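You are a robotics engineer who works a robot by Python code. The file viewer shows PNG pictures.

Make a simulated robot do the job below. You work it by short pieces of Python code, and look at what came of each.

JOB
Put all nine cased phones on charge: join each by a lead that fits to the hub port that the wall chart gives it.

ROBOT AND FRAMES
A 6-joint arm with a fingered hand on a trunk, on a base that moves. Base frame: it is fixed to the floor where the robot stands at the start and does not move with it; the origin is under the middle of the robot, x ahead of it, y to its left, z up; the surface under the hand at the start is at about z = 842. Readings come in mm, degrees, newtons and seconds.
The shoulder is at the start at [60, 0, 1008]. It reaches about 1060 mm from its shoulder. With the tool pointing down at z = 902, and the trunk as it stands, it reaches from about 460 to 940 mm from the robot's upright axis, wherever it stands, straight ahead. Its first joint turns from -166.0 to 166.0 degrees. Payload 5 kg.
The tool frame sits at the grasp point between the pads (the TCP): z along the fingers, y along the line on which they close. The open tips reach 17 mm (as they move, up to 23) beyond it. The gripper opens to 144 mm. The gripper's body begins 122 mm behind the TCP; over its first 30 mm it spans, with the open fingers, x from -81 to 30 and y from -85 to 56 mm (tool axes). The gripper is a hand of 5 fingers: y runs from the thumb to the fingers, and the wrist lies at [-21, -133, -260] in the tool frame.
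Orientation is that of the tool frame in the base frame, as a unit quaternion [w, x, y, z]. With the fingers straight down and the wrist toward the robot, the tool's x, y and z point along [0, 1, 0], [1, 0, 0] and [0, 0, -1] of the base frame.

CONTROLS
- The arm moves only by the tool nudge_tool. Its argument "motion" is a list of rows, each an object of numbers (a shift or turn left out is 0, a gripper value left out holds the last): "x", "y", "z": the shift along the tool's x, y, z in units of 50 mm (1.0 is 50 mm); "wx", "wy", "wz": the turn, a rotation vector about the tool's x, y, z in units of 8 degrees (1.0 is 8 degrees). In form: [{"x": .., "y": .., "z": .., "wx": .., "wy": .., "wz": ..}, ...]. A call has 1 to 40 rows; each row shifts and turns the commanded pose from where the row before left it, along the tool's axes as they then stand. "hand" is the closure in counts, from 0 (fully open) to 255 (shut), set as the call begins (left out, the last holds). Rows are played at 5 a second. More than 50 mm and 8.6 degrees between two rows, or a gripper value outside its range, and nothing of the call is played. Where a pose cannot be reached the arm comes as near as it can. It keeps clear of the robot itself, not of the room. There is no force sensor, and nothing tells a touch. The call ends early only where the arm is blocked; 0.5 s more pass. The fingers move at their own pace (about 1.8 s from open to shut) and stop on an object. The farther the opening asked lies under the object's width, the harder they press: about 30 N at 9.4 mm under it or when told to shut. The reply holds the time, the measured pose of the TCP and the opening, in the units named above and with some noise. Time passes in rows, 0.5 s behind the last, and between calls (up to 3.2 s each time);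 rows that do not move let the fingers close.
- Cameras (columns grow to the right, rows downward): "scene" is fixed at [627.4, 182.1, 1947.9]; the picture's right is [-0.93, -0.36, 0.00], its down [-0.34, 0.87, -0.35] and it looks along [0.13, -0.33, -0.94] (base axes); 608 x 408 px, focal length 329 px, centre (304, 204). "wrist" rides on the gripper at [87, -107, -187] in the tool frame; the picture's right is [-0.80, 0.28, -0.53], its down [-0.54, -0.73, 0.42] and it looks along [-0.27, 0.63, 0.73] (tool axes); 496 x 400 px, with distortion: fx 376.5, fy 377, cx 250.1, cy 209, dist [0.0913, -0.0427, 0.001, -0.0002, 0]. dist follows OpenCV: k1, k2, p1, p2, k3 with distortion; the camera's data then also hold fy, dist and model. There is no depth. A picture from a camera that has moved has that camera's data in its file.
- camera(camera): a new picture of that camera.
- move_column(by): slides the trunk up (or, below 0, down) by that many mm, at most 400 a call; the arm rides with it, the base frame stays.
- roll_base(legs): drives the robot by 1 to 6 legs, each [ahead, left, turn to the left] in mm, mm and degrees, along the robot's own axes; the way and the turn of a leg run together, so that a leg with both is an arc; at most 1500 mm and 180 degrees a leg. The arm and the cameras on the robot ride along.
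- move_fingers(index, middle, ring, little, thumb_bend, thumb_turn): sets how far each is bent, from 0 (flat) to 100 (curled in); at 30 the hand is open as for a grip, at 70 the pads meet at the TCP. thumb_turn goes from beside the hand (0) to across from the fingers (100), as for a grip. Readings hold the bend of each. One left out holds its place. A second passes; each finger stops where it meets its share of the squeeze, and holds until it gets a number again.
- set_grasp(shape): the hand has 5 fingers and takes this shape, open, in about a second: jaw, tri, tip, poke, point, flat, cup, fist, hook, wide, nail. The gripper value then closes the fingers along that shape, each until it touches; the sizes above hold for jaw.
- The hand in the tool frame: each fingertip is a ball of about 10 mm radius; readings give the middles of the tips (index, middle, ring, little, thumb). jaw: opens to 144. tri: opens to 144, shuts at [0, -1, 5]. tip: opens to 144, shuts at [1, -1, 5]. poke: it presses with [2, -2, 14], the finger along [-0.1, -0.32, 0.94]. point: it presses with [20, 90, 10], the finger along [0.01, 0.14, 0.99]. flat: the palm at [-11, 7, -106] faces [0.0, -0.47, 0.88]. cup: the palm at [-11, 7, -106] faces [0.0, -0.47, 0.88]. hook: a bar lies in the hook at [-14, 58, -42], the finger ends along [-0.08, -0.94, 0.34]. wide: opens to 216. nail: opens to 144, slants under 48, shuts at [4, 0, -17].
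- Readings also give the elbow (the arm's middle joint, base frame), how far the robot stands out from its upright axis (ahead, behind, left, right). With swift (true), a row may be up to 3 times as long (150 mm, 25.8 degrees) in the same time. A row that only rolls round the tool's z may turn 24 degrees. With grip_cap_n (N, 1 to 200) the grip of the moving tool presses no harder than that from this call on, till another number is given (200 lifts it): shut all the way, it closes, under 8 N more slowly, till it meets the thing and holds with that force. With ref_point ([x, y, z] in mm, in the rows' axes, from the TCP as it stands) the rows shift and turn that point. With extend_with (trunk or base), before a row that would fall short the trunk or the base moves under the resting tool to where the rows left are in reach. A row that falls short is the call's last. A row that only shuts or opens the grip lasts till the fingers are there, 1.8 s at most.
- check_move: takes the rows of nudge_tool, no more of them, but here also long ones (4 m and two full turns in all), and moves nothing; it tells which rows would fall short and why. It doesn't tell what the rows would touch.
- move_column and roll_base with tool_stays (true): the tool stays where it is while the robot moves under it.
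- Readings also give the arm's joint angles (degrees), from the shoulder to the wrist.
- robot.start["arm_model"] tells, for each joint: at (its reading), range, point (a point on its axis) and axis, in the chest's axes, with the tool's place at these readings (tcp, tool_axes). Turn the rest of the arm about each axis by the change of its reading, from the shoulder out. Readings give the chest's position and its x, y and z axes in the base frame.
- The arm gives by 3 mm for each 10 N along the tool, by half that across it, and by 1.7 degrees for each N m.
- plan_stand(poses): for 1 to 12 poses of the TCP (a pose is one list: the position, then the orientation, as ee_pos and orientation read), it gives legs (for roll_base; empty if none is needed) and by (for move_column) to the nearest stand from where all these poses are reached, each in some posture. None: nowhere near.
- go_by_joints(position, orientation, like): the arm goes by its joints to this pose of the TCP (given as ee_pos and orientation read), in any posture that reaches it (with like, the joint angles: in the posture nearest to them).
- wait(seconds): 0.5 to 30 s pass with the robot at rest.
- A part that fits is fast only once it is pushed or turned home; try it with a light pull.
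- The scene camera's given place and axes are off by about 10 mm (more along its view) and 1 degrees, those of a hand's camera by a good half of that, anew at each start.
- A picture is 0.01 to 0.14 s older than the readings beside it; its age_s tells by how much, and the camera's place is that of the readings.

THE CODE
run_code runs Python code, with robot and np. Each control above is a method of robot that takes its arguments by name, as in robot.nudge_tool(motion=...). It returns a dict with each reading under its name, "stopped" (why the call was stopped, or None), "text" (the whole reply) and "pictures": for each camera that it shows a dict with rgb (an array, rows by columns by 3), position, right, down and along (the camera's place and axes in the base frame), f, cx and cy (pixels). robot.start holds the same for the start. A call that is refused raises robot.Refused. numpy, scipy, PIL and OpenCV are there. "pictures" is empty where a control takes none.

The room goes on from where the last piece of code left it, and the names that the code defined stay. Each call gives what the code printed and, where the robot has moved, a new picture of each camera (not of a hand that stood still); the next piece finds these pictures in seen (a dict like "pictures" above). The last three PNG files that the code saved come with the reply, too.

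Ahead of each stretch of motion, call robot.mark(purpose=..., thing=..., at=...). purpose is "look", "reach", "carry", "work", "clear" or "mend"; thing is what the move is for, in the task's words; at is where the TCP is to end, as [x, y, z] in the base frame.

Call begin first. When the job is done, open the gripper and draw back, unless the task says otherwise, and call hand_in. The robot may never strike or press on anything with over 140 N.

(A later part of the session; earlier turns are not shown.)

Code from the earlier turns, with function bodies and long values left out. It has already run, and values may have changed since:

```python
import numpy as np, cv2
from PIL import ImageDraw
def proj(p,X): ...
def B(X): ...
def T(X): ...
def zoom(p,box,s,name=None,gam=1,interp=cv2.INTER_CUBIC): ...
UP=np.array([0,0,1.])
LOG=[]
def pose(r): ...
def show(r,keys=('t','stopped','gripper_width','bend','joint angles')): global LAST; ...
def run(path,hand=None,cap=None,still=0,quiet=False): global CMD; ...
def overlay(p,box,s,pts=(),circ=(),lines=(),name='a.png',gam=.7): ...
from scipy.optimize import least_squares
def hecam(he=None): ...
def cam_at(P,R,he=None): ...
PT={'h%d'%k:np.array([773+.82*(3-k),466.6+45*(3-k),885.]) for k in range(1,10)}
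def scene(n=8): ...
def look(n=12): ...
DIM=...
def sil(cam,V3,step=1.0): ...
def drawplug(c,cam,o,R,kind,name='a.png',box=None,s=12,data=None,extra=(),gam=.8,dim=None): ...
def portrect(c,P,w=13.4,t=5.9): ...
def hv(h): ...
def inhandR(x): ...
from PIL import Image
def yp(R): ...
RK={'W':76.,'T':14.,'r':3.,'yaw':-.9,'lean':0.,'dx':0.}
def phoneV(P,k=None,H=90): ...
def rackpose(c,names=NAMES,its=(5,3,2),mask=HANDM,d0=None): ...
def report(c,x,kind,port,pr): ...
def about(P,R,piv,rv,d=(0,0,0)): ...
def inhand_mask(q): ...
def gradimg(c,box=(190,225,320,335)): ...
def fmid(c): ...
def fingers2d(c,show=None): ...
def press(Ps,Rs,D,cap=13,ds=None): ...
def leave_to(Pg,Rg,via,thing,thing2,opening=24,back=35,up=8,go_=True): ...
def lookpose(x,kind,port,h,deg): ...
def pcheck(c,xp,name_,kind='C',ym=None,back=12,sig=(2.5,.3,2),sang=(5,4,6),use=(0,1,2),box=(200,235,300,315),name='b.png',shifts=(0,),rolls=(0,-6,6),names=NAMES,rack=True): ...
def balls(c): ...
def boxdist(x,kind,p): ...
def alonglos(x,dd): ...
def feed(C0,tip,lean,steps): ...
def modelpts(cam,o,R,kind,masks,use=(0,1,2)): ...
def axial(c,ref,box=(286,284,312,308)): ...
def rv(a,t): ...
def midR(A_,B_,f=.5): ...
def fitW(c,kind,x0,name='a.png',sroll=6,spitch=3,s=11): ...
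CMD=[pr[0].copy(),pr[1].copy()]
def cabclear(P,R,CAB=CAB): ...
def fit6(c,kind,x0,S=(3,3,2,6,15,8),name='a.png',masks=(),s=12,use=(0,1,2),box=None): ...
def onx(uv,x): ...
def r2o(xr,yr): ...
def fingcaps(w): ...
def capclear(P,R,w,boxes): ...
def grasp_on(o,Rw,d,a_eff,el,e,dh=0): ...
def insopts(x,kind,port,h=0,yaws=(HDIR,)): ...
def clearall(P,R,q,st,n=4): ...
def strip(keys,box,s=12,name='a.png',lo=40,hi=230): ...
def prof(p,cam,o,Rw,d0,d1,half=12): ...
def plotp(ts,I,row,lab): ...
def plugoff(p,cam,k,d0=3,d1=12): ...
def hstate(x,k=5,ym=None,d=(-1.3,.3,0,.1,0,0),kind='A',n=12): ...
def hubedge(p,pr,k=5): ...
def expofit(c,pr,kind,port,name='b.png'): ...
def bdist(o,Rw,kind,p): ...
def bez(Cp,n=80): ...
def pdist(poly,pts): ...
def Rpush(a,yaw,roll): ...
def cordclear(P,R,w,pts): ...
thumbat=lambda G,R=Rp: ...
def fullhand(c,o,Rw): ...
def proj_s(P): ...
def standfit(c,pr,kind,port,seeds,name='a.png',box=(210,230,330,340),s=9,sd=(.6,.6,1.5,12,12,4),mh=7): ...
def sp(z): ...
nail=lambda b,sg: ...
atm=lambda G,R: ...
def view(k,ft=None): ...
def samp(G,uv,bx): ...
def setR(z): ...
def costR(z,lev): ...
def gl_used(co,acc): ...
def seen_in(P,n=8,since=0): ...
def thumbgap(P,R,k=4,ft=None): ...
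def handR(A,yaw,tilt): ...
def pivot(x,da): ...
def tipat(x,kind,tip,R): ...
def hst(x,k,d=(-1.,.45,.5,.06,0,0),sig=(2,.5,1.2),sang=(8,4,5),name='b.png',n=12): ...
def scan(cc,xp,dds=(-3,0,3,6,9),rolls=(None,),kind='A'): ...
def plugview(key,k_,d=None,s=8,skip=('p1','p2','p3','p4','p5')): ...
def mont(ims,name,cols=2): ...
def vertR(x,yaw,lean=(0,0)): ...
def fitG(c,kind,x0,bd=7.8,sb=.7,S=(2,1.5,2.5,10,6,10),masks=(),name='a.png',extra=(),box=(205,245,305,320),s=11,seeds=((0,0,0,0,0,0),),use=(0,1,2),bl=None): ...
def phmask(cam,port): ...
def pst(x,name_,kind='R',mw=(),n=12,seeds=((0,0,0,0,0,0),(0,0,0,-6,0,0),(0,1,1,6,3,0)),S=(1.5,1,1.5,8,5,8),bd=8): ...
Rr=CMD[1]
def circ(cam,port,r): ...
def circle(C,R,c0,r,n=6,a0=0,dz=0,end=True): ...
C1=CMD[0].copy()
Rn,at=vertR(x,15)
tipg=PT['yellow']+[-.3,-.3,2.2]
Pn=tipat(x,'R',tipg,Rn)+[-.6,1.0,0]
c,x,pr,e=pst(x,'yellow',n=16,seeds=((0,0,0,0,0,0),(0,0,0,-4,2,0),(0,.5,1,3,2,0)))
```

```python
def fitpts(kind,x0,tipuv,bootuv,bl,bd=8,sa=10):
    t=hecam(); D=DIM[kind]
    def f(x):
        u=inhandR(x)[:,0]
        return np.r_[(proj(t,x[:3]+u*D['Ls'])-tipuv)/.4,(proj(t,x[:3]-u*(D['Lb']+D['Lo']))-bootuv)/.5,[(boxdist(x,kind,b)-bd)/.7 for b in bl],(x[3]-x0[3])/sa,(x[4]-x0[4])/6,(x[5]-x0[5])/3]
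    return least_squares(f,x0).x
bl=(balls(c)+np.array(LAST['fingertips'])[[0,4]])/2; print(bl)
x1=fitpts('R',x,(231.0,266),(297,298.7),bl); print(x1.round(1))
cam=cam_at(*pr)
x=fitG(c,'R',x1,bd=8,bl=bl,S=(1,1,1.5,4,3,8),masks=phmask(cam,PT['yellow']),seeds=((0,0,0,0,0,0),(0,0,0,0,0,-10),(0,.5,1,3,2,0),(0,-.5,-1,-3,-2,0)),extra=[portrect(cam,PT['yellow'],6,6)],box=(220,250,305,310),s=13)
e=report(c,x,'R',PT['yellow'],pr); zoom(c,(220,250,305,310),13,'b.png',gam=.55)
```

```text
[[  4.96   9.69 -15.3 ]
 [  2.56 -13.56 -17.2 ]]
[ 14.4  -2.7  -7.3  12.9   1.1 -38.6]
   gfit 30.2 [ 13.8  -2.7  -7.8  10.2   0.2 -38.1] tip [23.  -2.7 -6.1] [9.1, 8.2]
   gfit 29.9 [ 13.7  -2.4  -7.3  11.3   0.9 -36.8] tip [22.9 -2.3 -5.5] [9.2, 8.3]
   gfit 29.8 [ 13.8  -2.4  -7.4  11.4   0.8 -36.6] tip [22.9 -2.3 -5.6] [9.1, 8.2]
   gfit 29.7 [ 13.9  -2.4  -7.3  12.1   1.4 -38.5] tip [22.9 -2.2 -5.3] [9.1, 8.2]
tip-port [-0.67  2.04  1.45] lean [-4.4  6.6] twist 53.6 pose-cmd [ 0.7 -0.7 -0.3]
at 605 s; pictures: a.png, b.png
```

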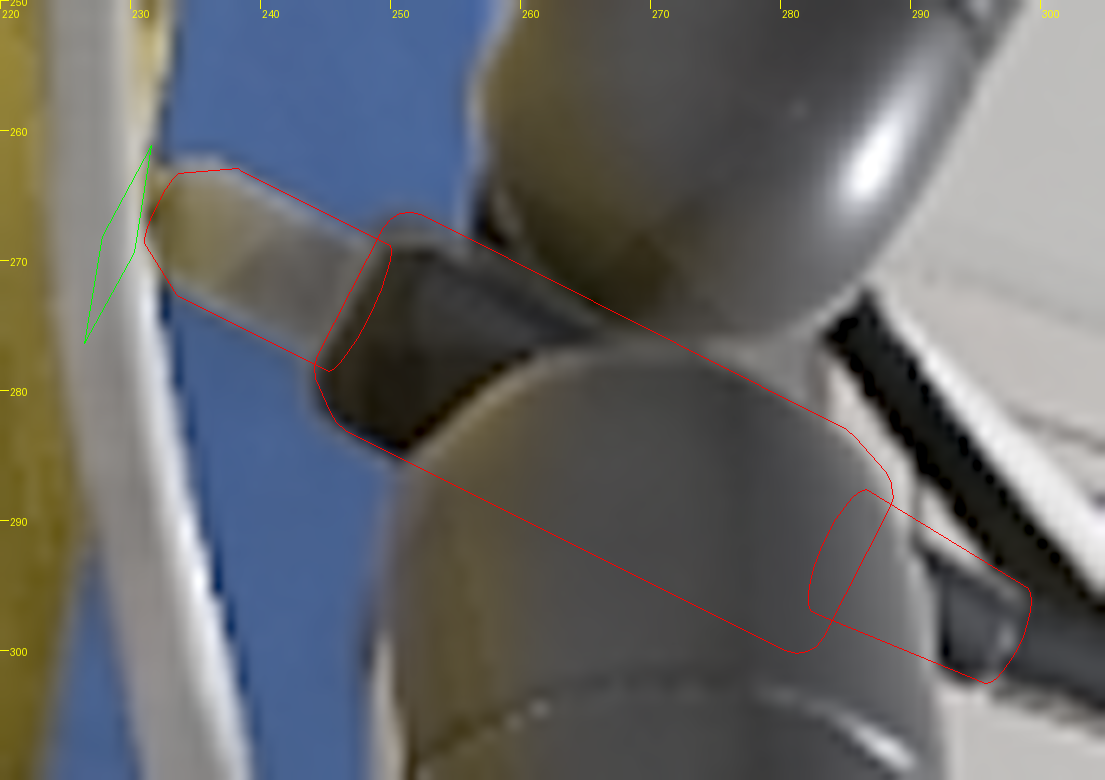

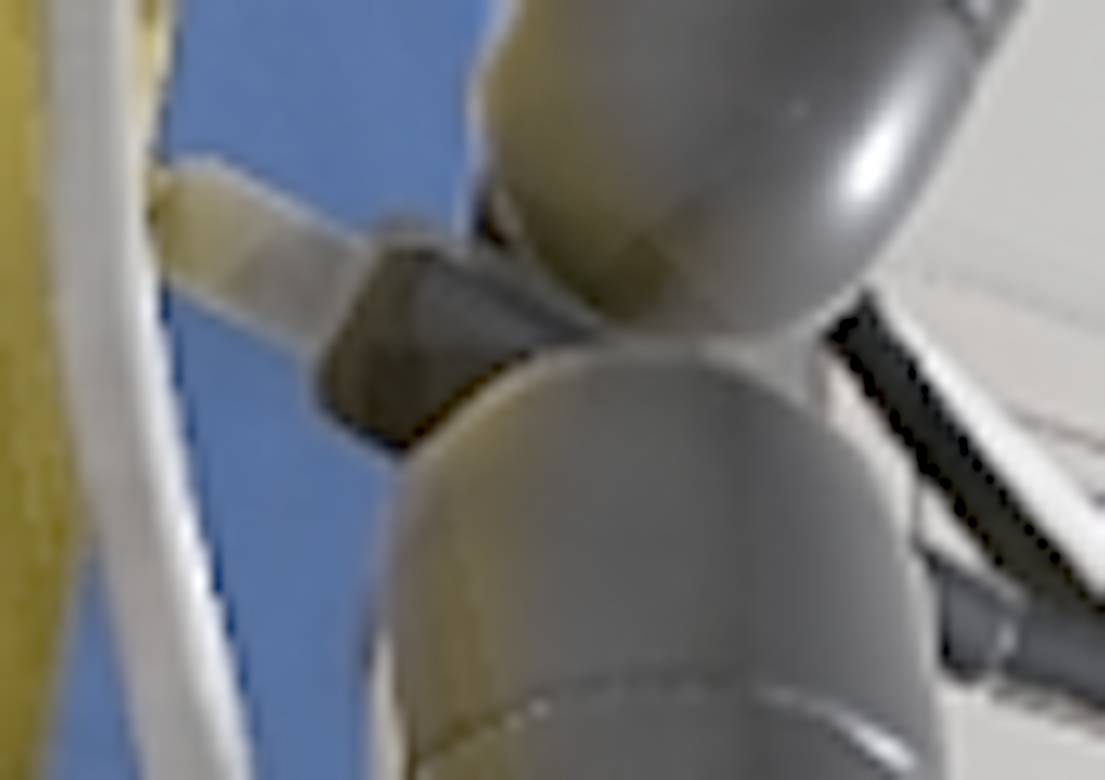

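```python
t=hecam()
def strip(v,p0,p1,s=9,L=(-8,84),Wd=14,gam=.55):
    p0=np.array(p0,float); d=np.array(p1,float)-p0; d/=np.linalg.norm(d); n=np.array([-d[1],d[0]])
    a,b=np.meshgrid(np.arange(L[0],L[1],1/s),np.arange(-Wd,Wd,1/s)); uv=p0+a[...,None]*d+b[...,None]*n-.5
    im=cv2.remap(v['f32'].astype(np.float32),uv[...,0].astype(np.float32),uv[...,1].astype(np.float32),cv2.INTER_CUBIC)
    im=Image.fromarray((255*(np.clip(im,0,255)/255)**gam).astype(np.uint8)); dr=ImageDraw.Draw(im)
    for k in range(0,L[1],5): dr.line([((k-L[0])*s,0),((k-L[0])*s,8)],fill='yellow'); dr.text(((k-L[0])*s+2,8),str(k),fill='yellow')
    return im
ims=[strip(view('W273'),(221.7,265),(292,291.5),s=11),strip(view('W275'),(226.5,262),(293,293),s=11),strip(view('W276'),(226.5,261.5),(293,293.5),s=11),strip(c,(231,266),(297,298.7),s=11)]
mont(ims,'a.png',cols=1)
v=view('W273'); o=np.array([535.9,574.6,845.7]); u=hv(169.7)
q=[proj(v,B(o+u*k)) for k in (9.3,0,-23.3,-31.3)]; print('W273 model',[np.linalg.norm(a-q[0]).round(1) for a in q],np.round(q,1).tolist())
for a_,y_ in ((12.9,1.1),(10.2,.2),(6,-2.5),(2,-5),(-2,-7.5)):
    xx=np.array([0,0,0,a_,y_,-38.]); u=inhandR(xx)[:,0]; xx[:3]=np.array([3.8,-2.6,-9.6])+u*10.2
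    q=[proj(t,xx[:3]+u*k) for k in (9.3,0,-23.3,-31.3)]; print(a_,y_,[np.linalg.norm(a-q[0]).round(1) for a in q],np.round(q,1).tolist())
```

```text
W273 model [np.float64(0.0), np.float64(16.9), np.float64(59.5), np.float64(74.2)] [[222.7, 264.0], [238.5, 270.1], [278.2, 285.4], [291.9, 290.8]]
12.9 1.1 [np.float64(0.0), np.float64(16.9), np.float64(59.0), np.float64(73.4)] [[232.2, 266.1], [247.4, 273.5], [285.2, 292.1], [298.0, 298.5]]
10.2 0.2 [np.float64(0.0), np.float64(16.9), np.float64(58.5), np.float64(72.6)] [[232.6, 265.8], [247.6, 273.4], [284.8, 292.2], [297.4, 298.6]]
6 -2.5 [np.float64(0.0), np.float64(16.7), np.float64(57.2), np.float64(70.7)] [[233.1, 266.2], [248.0, 273.7], [284.2, 291.8], [296.3, 297.9]]
2 -5 [np.float64(0.0), np.float64(16.3), np.float64(55.5), np.float64(68.4)] [[233.8, 266.7], [248.4, 273.9], [283.5, 291.4], [295.1, 297.1]]
-2 -7.5 [np.float64(0.0), np.float64(15.9), np.float64(53.5), np.float64(65.7)] [[234.7, 267.3], [248.9, 274.3], [282.7, 290.9], [293.7, 296.3]]
at 605 s; pictures: a.png
```

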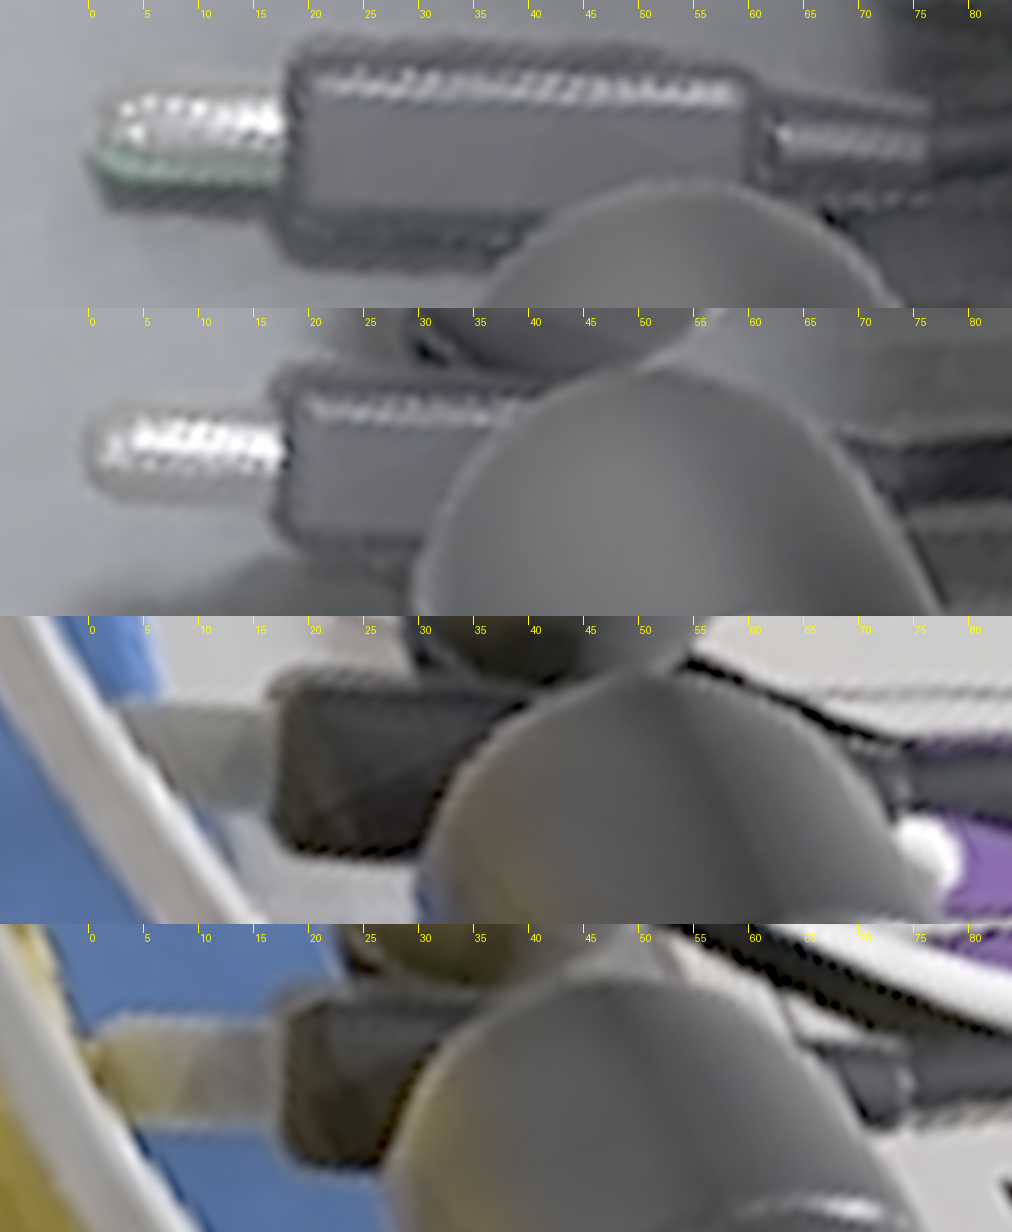

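```python
DIM['R'].update(Ws=5.65,Ts=5.65,rs=2.82,Ls=9.5,Lo=8.7)
ims=[]
for k_ in ('W277','W278','W279','W280','W281'):
    v=view(k_); p_=rackpose(v,names=['green','yellow','pink','blue']); cm=cam_at(*p_); P0=PT['yellow']
    a=proj(cm,B(P0)); b=proj(cm,B(P0+UP*30)); im=strip(v,a,b,s=12,L=(-6,76),Wd=9.5); dr=ImageDraw.Draw(im); dr.line([(0,im.height/2),(im.width,im.height/2)],fill='red'); dr.line([(72,0),(72,im.height)],fill='lime')
    ims.append(im); print(k_,np.linalg.norm(b-a)/30,(T(cm['position'])-P0).round(1))
mont(ims,'a.png',cols=1)
```

```text
rack pose [-1.55 -1.02 -0.69  0.11  0.06  0.07] +- [0.31 0.21 0.15] [('green', 42, 0.06), ('yellow', 112, 0.43), ('pink', 75, 0.16), ('blue', 11, 0.19)]
W277 1.7647471442437916 [-142.6 -137.9  -47.9]
  rack pose [-1.76 -0.87 -0.23  0.06  0.05  0.05] +- [0.33 0.21 0.15] [('green', 42, 0.05), ('yellow', 113, 0.38), ('pink', 71, 0.13), ('blue', 9, 0.22)]
W278 1.7485980261277332 [-146.4 -136.8  -49.6]
  rack pose [-1.98 -1.41  0.01  0.09  0.05  0.01] +- [0.3  0.2  0.15] [('green', 41, 0.06), ('yellow', 113, 0.4), ('pink', 73, 0.11), ('blue', 8, 0.22)]
W279 1.767750193867107 [-142.3 -136.3  -50.4]
  rack pose [-1.88 -0.22 -0.62  0.12  0.08  0.03] +- [0.37 0.24 0.17] [('green', 40, 0.05), ('yellow', 112, 0.29), ('pink', 71, 0.1), ('blue', 6, 0.09)]
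W280 1.7578844374128202 [-144.7 -135.6  -51.2]
  rack pose [-1.81 -1.73 -0.57  0.08  0.09  0.  ] +- [0.36 0.23 0.13] [('green', 38, 0.08), ('yellow', 110, 0.27), ('pink', 70, 0.11), ('blue', 11, 0.49)]
W281 1.7787984700762451 [-150.5 -138.   -35.6]
at 605 s; pictures: a.png
```

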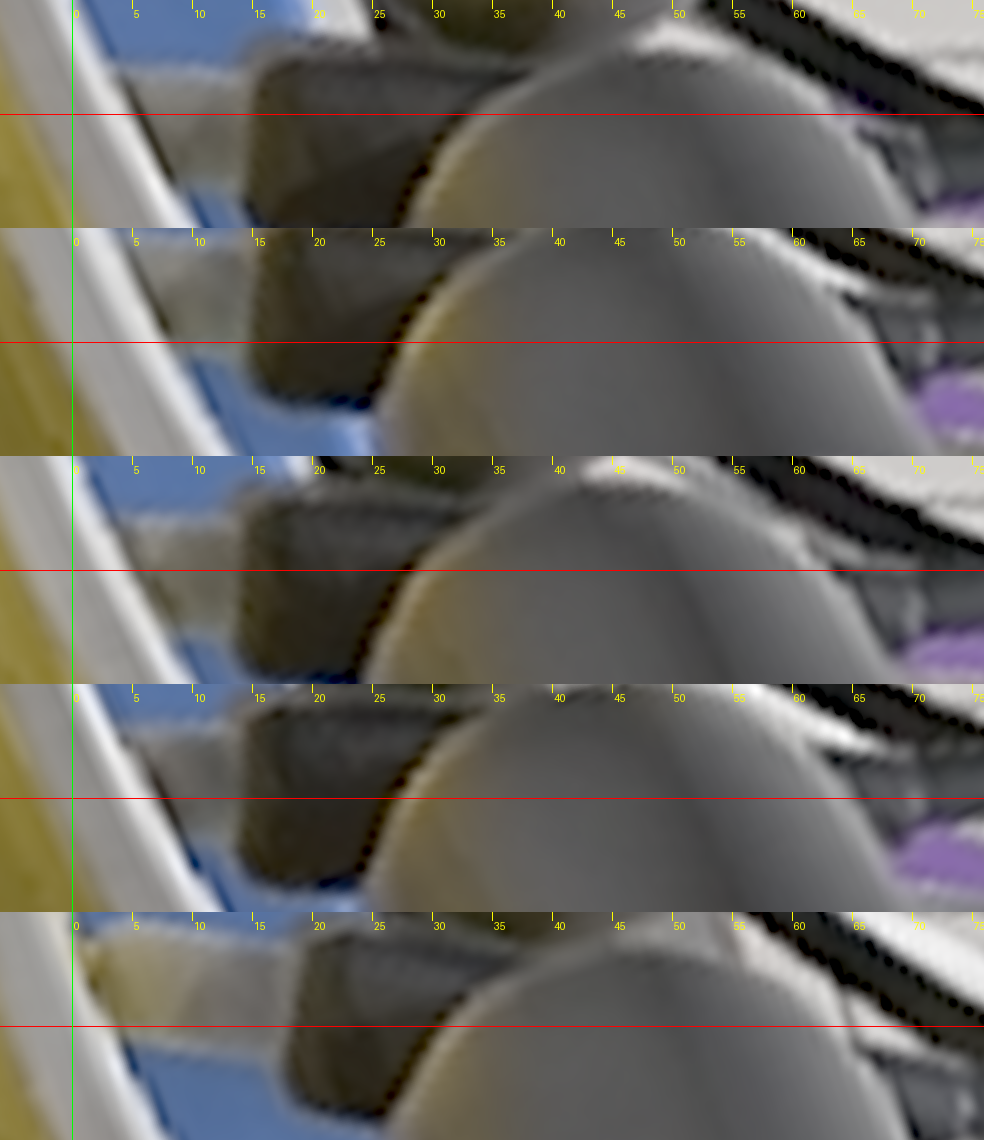

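```python
for k_,n_ in (('W280','a.png'),('W281','b.png'),('W276','c.png')):
    v=view(k_); p_=rackpose(v,names=['green','yellow','pink','blue']); cm=cam_at(*p_); L=[]
    for nm in ('yellow','pink','green','blue'):
        p=sil(cm,B(phoneV(PT[nm])))[5]; L.append(np.r_[p,p[:1]].tolist())
    overlay(v,(140,170,270,400),5.5,lines=L+[circ(cm,PT['yellow'],3.2)],name=n_,gam=.8)
```

```text
  rack pose [-1.88 -0.22 -0.62  0.12  0.08  0.03] +- [0.37 0.24 0.17] [('green', 40, 0.05), ('yellow', 112, 0.29), ('pink', 71, 0.1), ('blue', 6, 0.09)]
  rack pose [-1.81 -1.73 -0.57  0.08  0.09  0.  ] +- [0.36 0.23 0.13] [('green', 38, 0.08), ('yellow', 110, 0.27), ('pink', 70, 0.11), ('blue', 11, 0.49)]
  rack pose [-0.91 -1.1   0.21  0.06  0.06  0.04] +- [0.23 0.16 0.08] [('green', 59, 0.06), ('yellow', 133, 0.39), ('pink', 72, 0.11), ('blue', 29, 0.2)]
at 605 s; pictures: a.png, b.png, c.png
```

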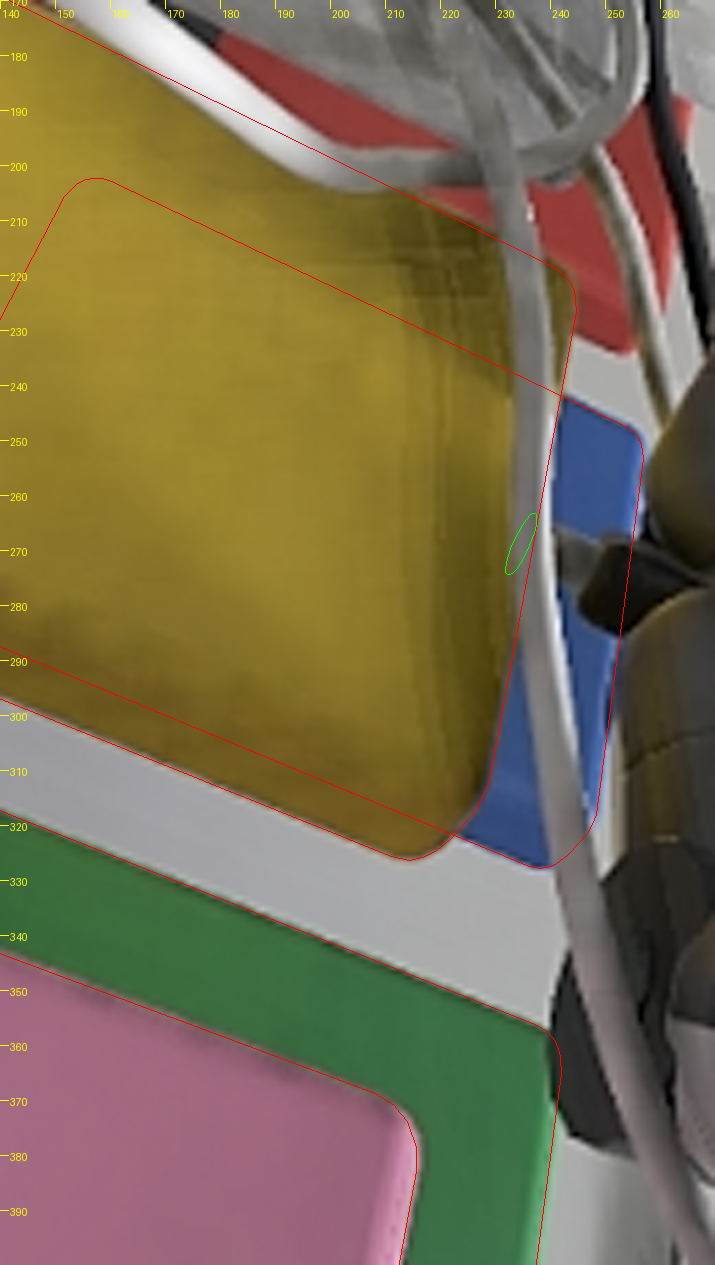

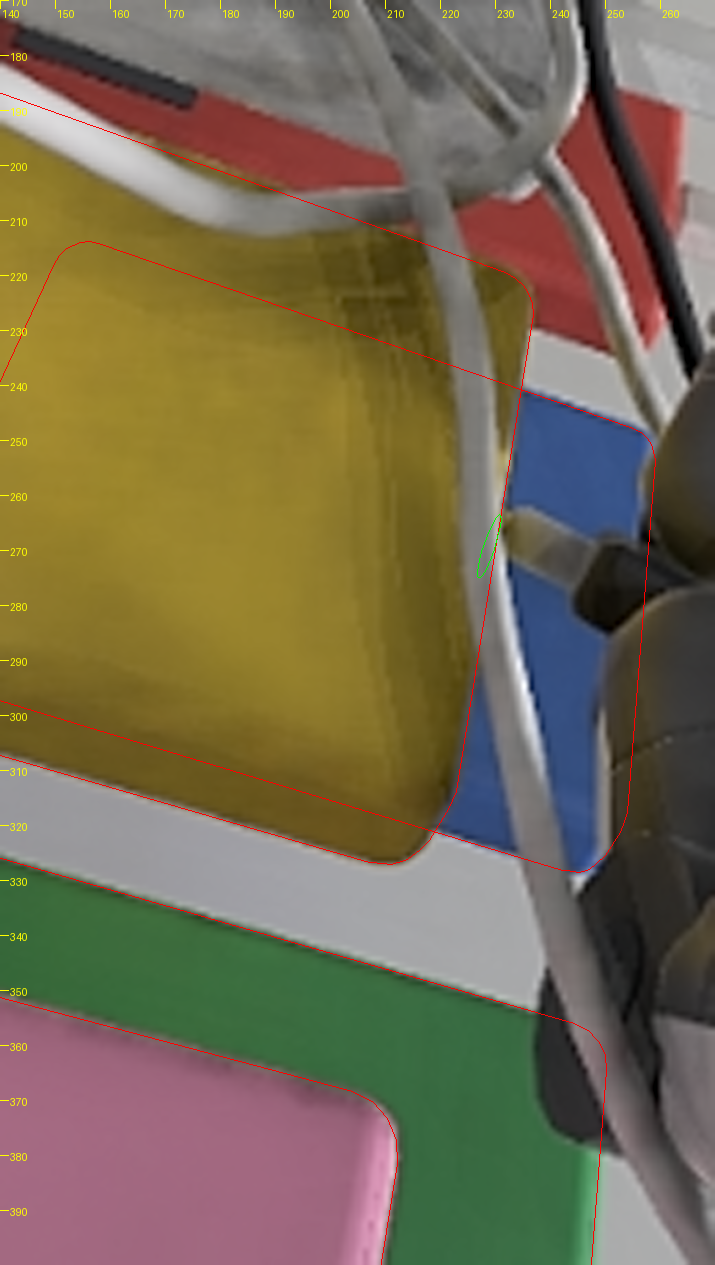

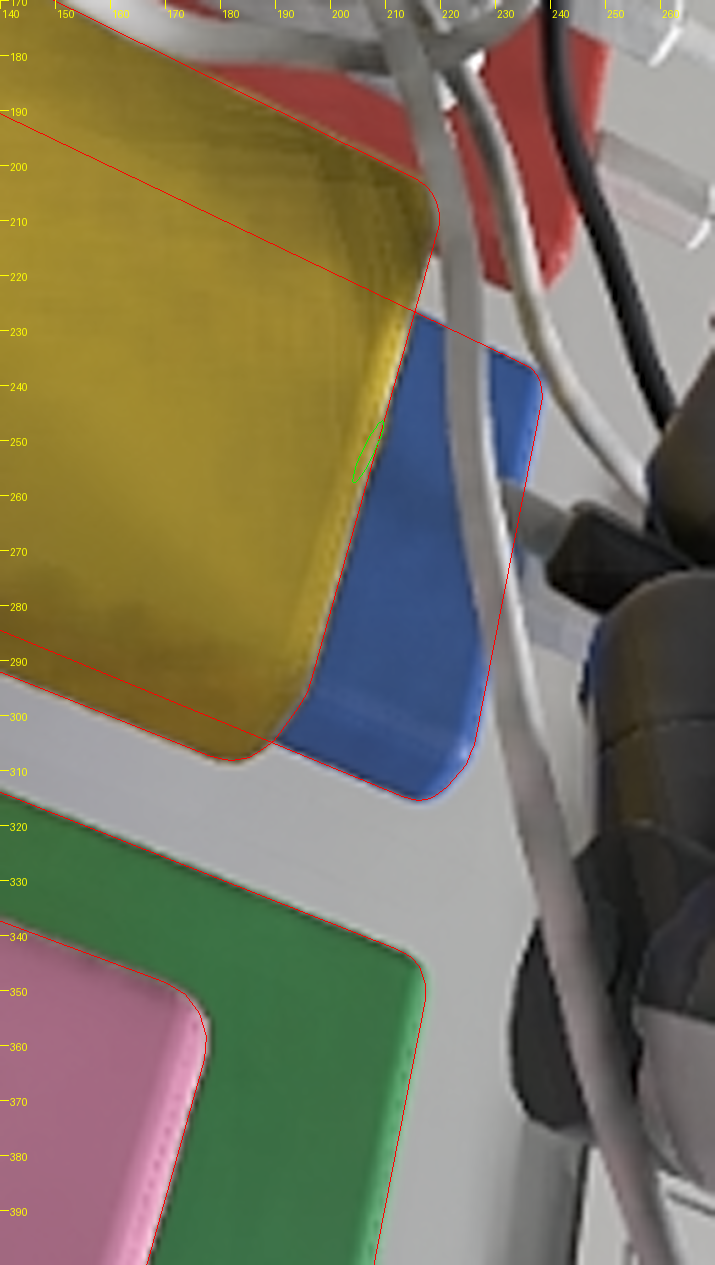

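```python
NY=['green','yellow','pink','blue']
pr=rackpose(c,NY); cam=cam_at(*pr)
for bd in (8,9.5,10.5,11.5):
    x1=fitpts('R',x,(231.5,266.2),(296.6,298.9),bl,bd=bd); print(bd,x1.round(1),[round(float(boxdist(x1,'R',b)),1) for b in bl]); e=report(c,x1,'R',PT['yellow'],pr); print('   s,t',(e[:2]@[.73,.68]).round(2),(e[:2]@[-.68,.73]).round(2))
x1=fitpts('R',x,(231.5,266.2),(296.6,298.9),bl,bd=10.5)
drawplug(c,t,x1[:3],inhandR(x1),'R','a.png',box=(220,250,305,310),s=13,gam=.65,extra=[circ(cam,PT['yellow'],3.2)])
```

```text
rack pose [-1.81 -1.73 -0.57  0.08  0.09  0.  ] +- [0.36 0.23 0.13] [('green', 38, 0.08), ('yellow', 110, 0.27), ('pink', 70, 0.11), ('blue', 11, 0.49)]
8 [ 14.5  -3.5  -8.6   6.8  -2.  -39.2] [9.2, 7.9]
tip-port [-3.03 -0.02  0.38] lean [-7.2  3.7] twist 54.7 pose-cmd [-0.4 -1.4 -0.6]
   s,t -2.23 2.05
9.5 [ 13.9  -2.5  -6.8   8.1  -1.2 -38.1] [9.5, 9.5]
tip-port [-1.31  1.52  0.79] lean [-6.1  4.8] twist 53.6 pose-cmd [-0.4 -1.4 -0.6]
   s,t 0.07 2.0
10.5 [ 13.4  -1.8  -5.7   9.   -0.6 -37.9] [9.7, 10.6]
tip-port [-0.14  2.56  1.06] lean [-5.4  5.6] twist 53.3 pose-cmd [-0.4 -1.4 -0.6]
   s,t 1.64 1.96
11.5 [ 12.9  -1.2  -4.5  10.   -0.  -38.1] [9.9, 11.7]
tip-port [1.03 3.6  1.34] lean [-4.5  6.4] twist 53.6 pose-cmd [-0.4 -1.4 -0.6]
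   s,t 3.2 1.93
at 605 s; pictures: a.png
```

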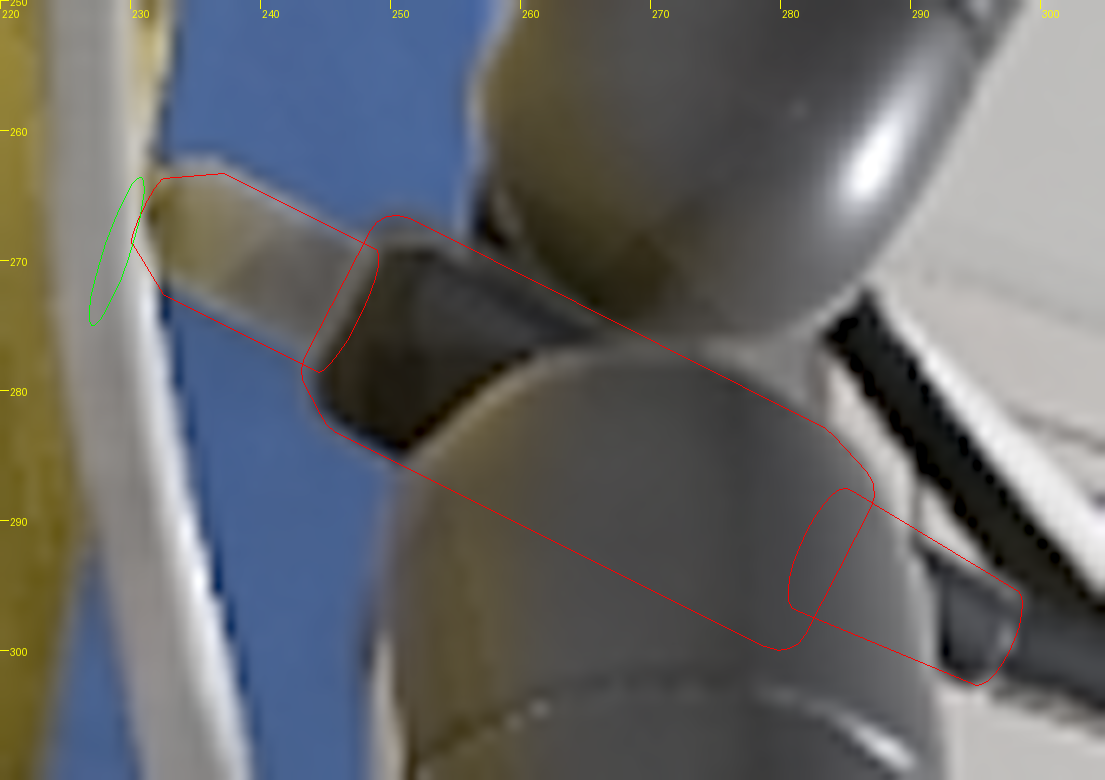

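```python
x=fitpts('R',x,(232.0,266.4),(297,299.1),bl,bd=10.9); e=report(c,x,'R',PT['yellow'],pr)
tip=PT['yellow']+e
Pn,Rn=about(CMD[0],CMD[1],tip,[-4.5,-3.5,0],d=[-e[0]-.25,-e[1]+.3,.6])
print((Rn@inhandR(x))[:2,0]*57.3,Pn-CMD[0])
run([((CMD[0]+Pn)/2+UP*.8,midR(CMD[1],Rn)),(Pn,Rn),(Pn,Rn)])
def pstrip(name_,n=16,names=None,name='b.png'):
    c=look(n); pr=rackpose(c,names or NY); cm=cam_at(*pr); P0=PT[name_]
    a=proj(cm,B(P0)); b=proj(cm,B(P0+UP*30)); im=strip(c,a,b,s=12,L=(-8,80),Wd=16); dr=ImageDraw.Draw(im); dr.line([(0,im.height/2),(im.width,im.height/2)],fill='red'); dr.line([(96,0),(96,im.height)],fill='lime')
    for k in range(-15,16,5): dr.line([(0,im.height/2+k*12),(10,im.height/2+k*12)],fill='yellow')
    im.save(name); print('px/mm',np.linalg.norm(b-a)/30); return c,pr
c,pr=pstrip('yellow'); cam=cam_at(*pr)
bl=(balls(c)+np.array(LAST['fingertips'])[[0,4]])/2
x=fitG(c,'R',x,bd=10.3,sb=.5,bl=bl,S=(1,.6,.8,2.5,2,6),masks=phmask(cam,PT['yellow']),extra=[circ(cam,PT['yellow'],3.2)],box=(220,250,305,310),s=13)
e=report(c,x,'R',PT['yellow'],pr); print('   s,t',(e[:2]@[.73,.68]).round(2),(e[:2]@[-.68,.73]).round(2))
```

```text
tip-port [0.29 2.91 1.46] lean [-5.2  5.8] twist 53.4 pose-cmd [-0.4 -1.4 -0.6]
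[-1.44  1.21] [-1.86 -0.91  0.85]
TCP [ 857.4  428.5 1016.2] t=606.1 stopped=None gripper_width=0.3 bend=[74.0, 100.0, 100.0, 100.0, 55.0, 100.0] joint angles=[53.3, 39.0, 0.0, 107.0, -49.5, -84.8, -24.7]
   meas-cmd [ 0.9  0.2 -0.3] [0.26 0.17 0.12]
W282 pose-cmd [ 1.1 -0.8 -0.1] [0.3  0.13 0.14] fk-cmd [1.7 0.4 1.8]
  rack pose [-1.67 -0.78 -0.29  0.07  0.03  0.04] +- [0.35 0.23 0.13] [('green', 41, 0.04), ('yellow', 106, 0.33), ('pink', 73, 0.11), ('blue', 12, 0.1)]
px/mm 1.7676912920767853
   gfit 28.1 [ 12.3  -1.7  -5.7   7.8   0.2 -30.6] tip [21.7 -1.7 -4.4] [9.7, 10.5]
tip-port [-0.82  0.05  2.89] lean [-3.2  1.9] twist 46.0 pose-cmd [-0.5 -1.6 -0.4]
   s,t -0.57 0.6
at 606 s; pictures: scene, wrist, b.png, a.png
```

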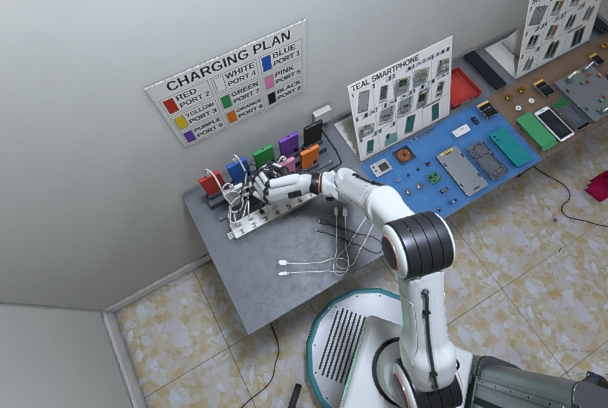

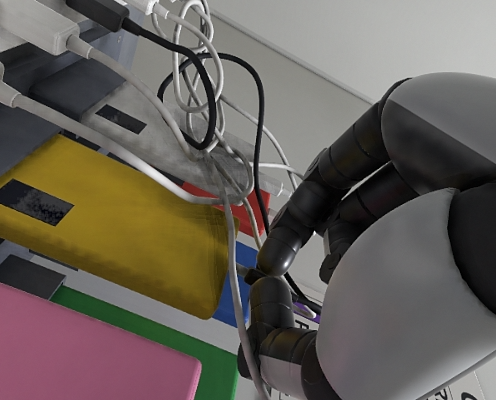

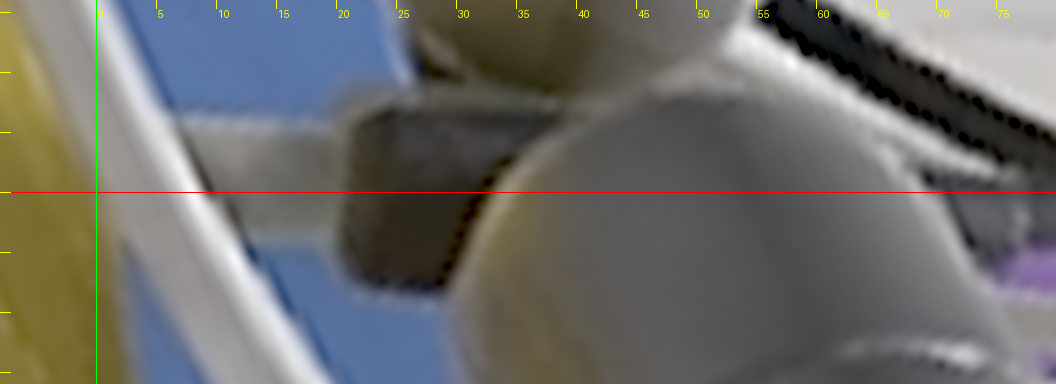

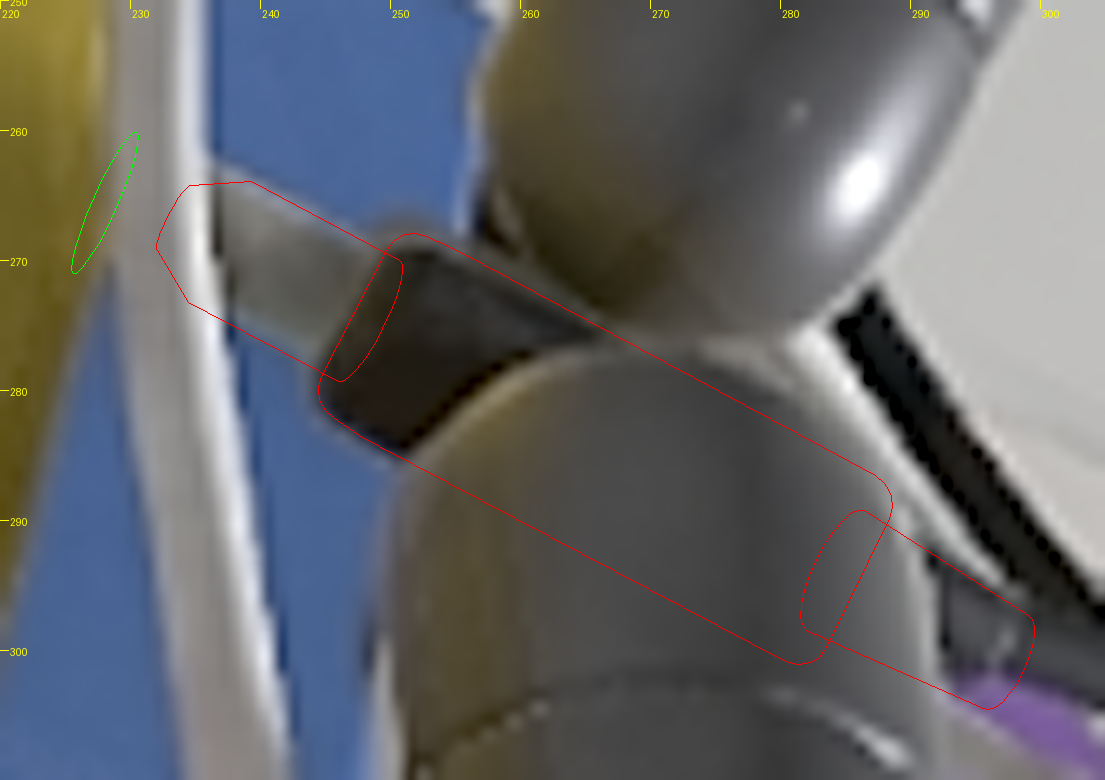

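```python
C1=CMD[0].copy(); Rr=CMD[1]
run([(C1+d,Rr) for d in np.array([[.1,-.1,-1.5],[.2,-.2,-3],[.2,-.2,-4.5],[.2,-.2,-6]])])
c,pr=pstrip('yellow'); print((pr[0]-CMD[0]).round(1))
```

```text
TCP [ 857.   429.5 1011.1] t=607.4 stopped=None gripper_width=0.2 bend=[74.0, 100.0, 100.0, 100.0, 55.0, 100.0] joint angles=[53.3, 39.6, 0.0, 106.9, -49.3, -84.9, -25.1]
   meas-cmd [0.4 1.4 0.6] [0.18 0.13 0.04]
W283 pose-cmd [ 0.4 -0.1  1.1] [0.22 0.12 0.07] fk-cmd [1.4 0.5 2.6]
  rack pose [-0.92 -1.44  0.79  0.06  0.03  0.06] +- [0.31 0.22 0.13] [('green', 38, 0.07), ('yellow', 105, 0.36), ('pink', 72, 0.13), ('blue', 7, 0.13)]
px/mm 1.7604686333460389
[-0.5 -1.5  1.9]
at 607 s; pictures: scene, wrist, b.png
```

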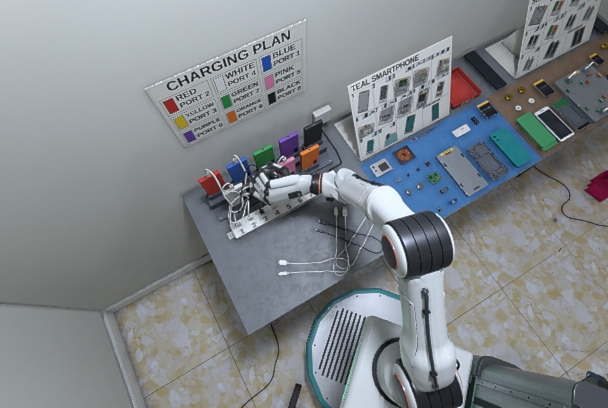

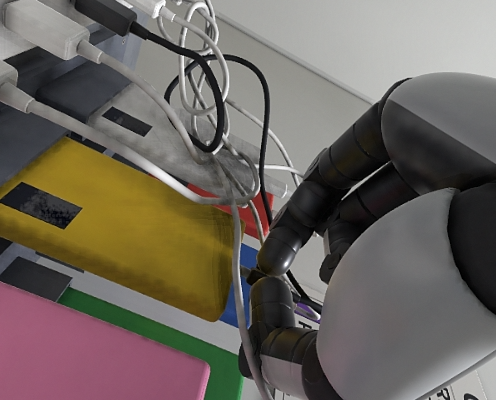

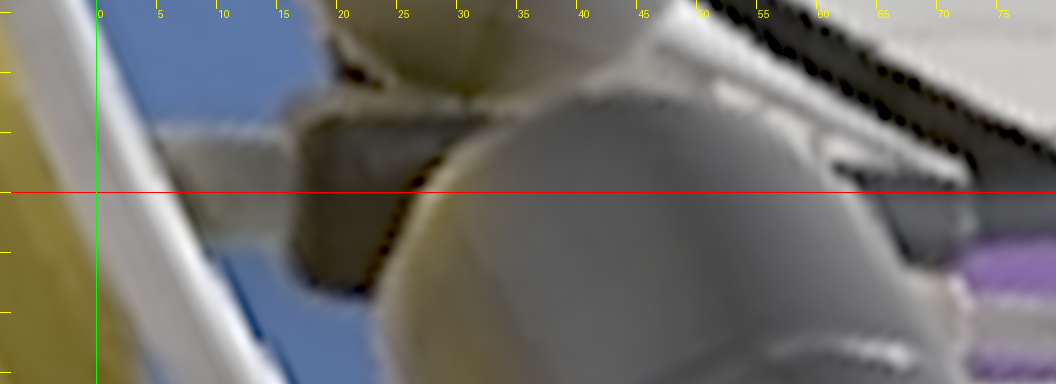

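```python
SD=np.array([.73,.68,0]); TD=np.array([-.68,.73,0])
C1=CMD[0].copy()
run([(C1+SD*s_+TD*t_-UP*d_,Rr) for s_,t_,d_ in ((-.8,-1.2,.2),(-1.6,.3,.4),(-2.2,-1.2,.6),(-2.9,.2,.7),(-2.7,-.6,.8))])
c,pr=pstrip('yellow'); print((pr[0]-C1).round(1),(pr[0]-CMD[0]).round(1))
```

```text
TCP [ 854.8  425.9 1010.7] t=608.5 stopped=None gripper_width=0.2 bend=[74.0, 100.0, 100.0, 100.0, 55.0, 100.0] joint angles=[53.6, 39.7, 0.0, 107.0, -49.5, -85.2, -25.1]
   meas-cmd [-0.3  0.1  1. ] [0.34 0.21 0.19]
W284 pose-cmd [-0.7 -0.9  0.9] [0.36 0.2  0.15] fk-cmd [1.2 0.7 1.8]
  rack pose [-0.34 -0.74 -0.61  0.03  0.02  0.05] +- [0.36 0.24 0.14] [('green', 36, 0.04), ('yellow', 103, 0.34), ('pink', 70, 0.1), ('blue', 7, 0.11)]
px/mm 1.7298743436114008
[-2.6 -3.9 -0.5] [-1.  -1.7  0.3]
at 609 s; pictures: scene, wrist, b.png
```

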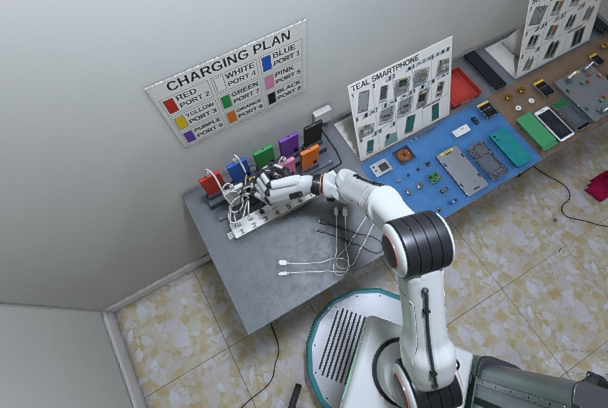

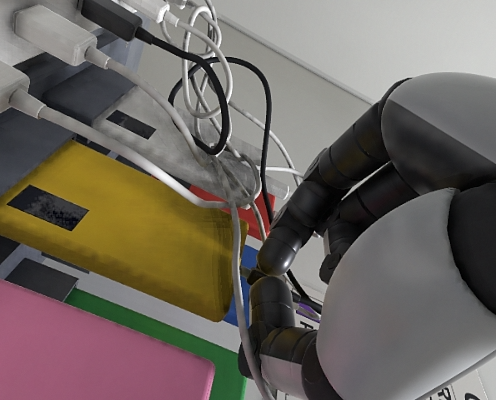

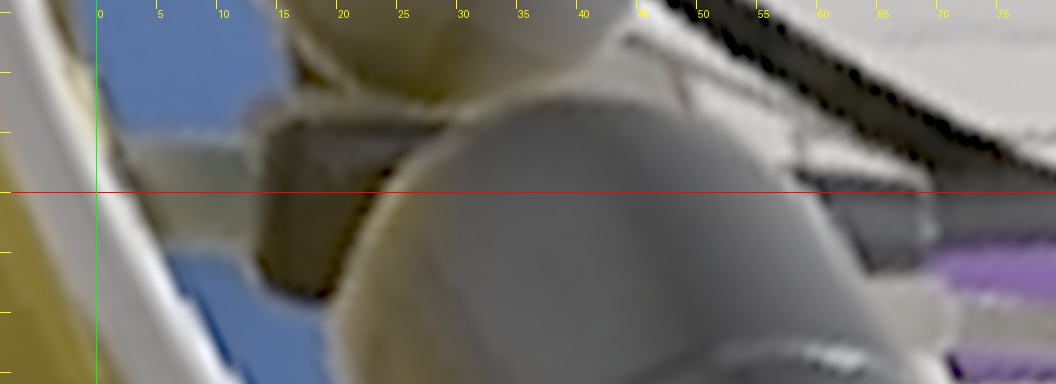

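```python
C1=CMD[0].copy()
run([(C1+SD*s_+TD*t_-UP*d_,Rr) for s_,t_,d_ in ((.2,.2,1.5),(.3,-.3,3),(.3,.3,4.3),(.3,0,5.3))],cap=15)
c,pr=pstrip('yellow'); print((pr[0]-C1).round(1),(pr[0]-CMD[0]).round(1))
```

```text
TCP [ 855.3  427.  1009.2] t=609.5 stopped=None gripper_width=0.2 bend=[74.0, 100.0, 100.0, 100.0, 55.0, 100.0] joint angles=[53.6, 40.1, 0.0, 106.9, -49.3, -85.2, -25.5]
   meas-cmd [-0.1  0.9  4.8] [ 0.19 -0.05  0.12]
W285 pose-cmd [ 0.4 -0.4  4.8] [ 0.23 -0.02  0.1 ] fk-cmd [ 1.5 -0.   4. ]
  rack pose [-1.23 -0.9  -1.17  0.05  0.04  0.07] +- [0.35 0.24 0.15] [('green', 35, 0.05), ('yellow', 101, 0.41), ('pink', 69, 0.12), ('blue', 3, 0.07)]
px/mm 1.7309438005450295
[-0.6 -1.1 -1.6] [-0.8 -1.3  3.7]
at 610 s; pictures: scene, wrist, b.png
```

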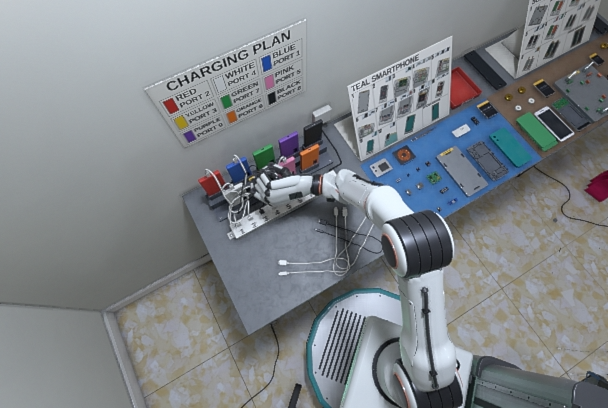

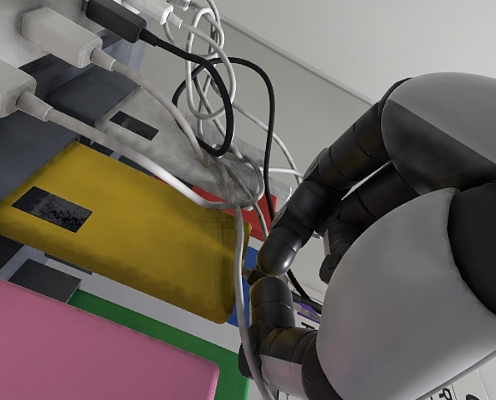

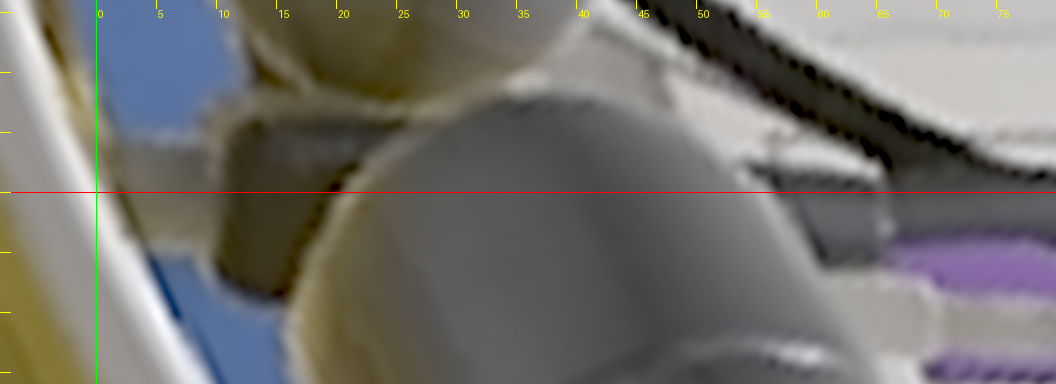

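```python
sc=scene(16); zoom(sc,(215,135,315,215),10,'a.png',gam=.8); zoom(c,(130,130,330,400),4,'b.png',gam=.7)
for i in list(range(148,160))+list(range(234,246)):
    P_,R_=pose(LOG[i]); print(i,round(LOG[i]['t'],1),P_.round(1),yp(R_).round(0),LOG[i]['gripper_width'])
```

```text
148 283.6 [ 861.3  527.3 1018.5] [36. 28. -4.] 4.2
149 285.1 [ 858.8  525.2 1012.8] [37. 18. -4.] 3.8
150 286.4 [ 857.2  524.  1010.9] [36. 14. -5.] 3.1
151 287.4 [ 857.4  523.7 1009.9] [36. 14. -5.] 3.0
152 288.8 [ 857.7  523.2 1008.5] [36. 13. -5.] 3.0
153 289.9 [ 857.6  524.2 1010.9] [36. 14. -5.] 3.2
154 291.2 [ 857.3  522.8 1009.6] [36. 13. -5.] 1.8
155 292.3 [ 857.5  521.4 1009.6] [36. 13. -5.] 2.1
156 293.4 [ 858.9  523.4 1009.2] [36. 14. -5.] 2.6
157 294.3 [ 857.5  525.9 1009. ] [36. 14. -5.] 2.7
158 295.2 [ 857.3  525.8 1008.8] [36. 14. -5.] 2.7
159 296.5 [ 857.2  526.  1008.9] [36. 13. -5.] 2.3
234 414.9 [ 853.9  336.9 1021.4] [38. 12. -1.] 4.4
235 415.9 [ 856.   337.4 1016.6] [38. 11. -1.] 3.9
236 416.7 [ 853.8  336.5 1013.9] [38. 11. -1.] 4.5
237 418.1 [ 854.8  336.9 1009.3] [38. 11. -2.] 4.6
238 419.9 [ 852.4  337.9 1011.4] [37.  7. -4.] 4.9
239 420.8 [ 853.6  335.4 1012.4] [34.  7. -4.] 4.9
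240 422.0 [ 852.8  336.2 1011.2] [34.  5. -6.] 4.6
241 423.2 [ 853.8  335.4 1010.2] [32.  4. -5.] 4.5
242 424.3 [ 853.9  334.1 1009.1] [31.  4. -5.] 4.4
243 425.4 [ 853.7  335.2 1006.5] [31.  4. -4.] 4.1
244 425.9 [ 853.9  335.1 1006.8] [31.  4. -5.] 4.4
245 427.4 [ 854.4  334.1 1006.1] [31.  4. -4.] 14.0
at 610 s; pictures: a.png, b.png
```

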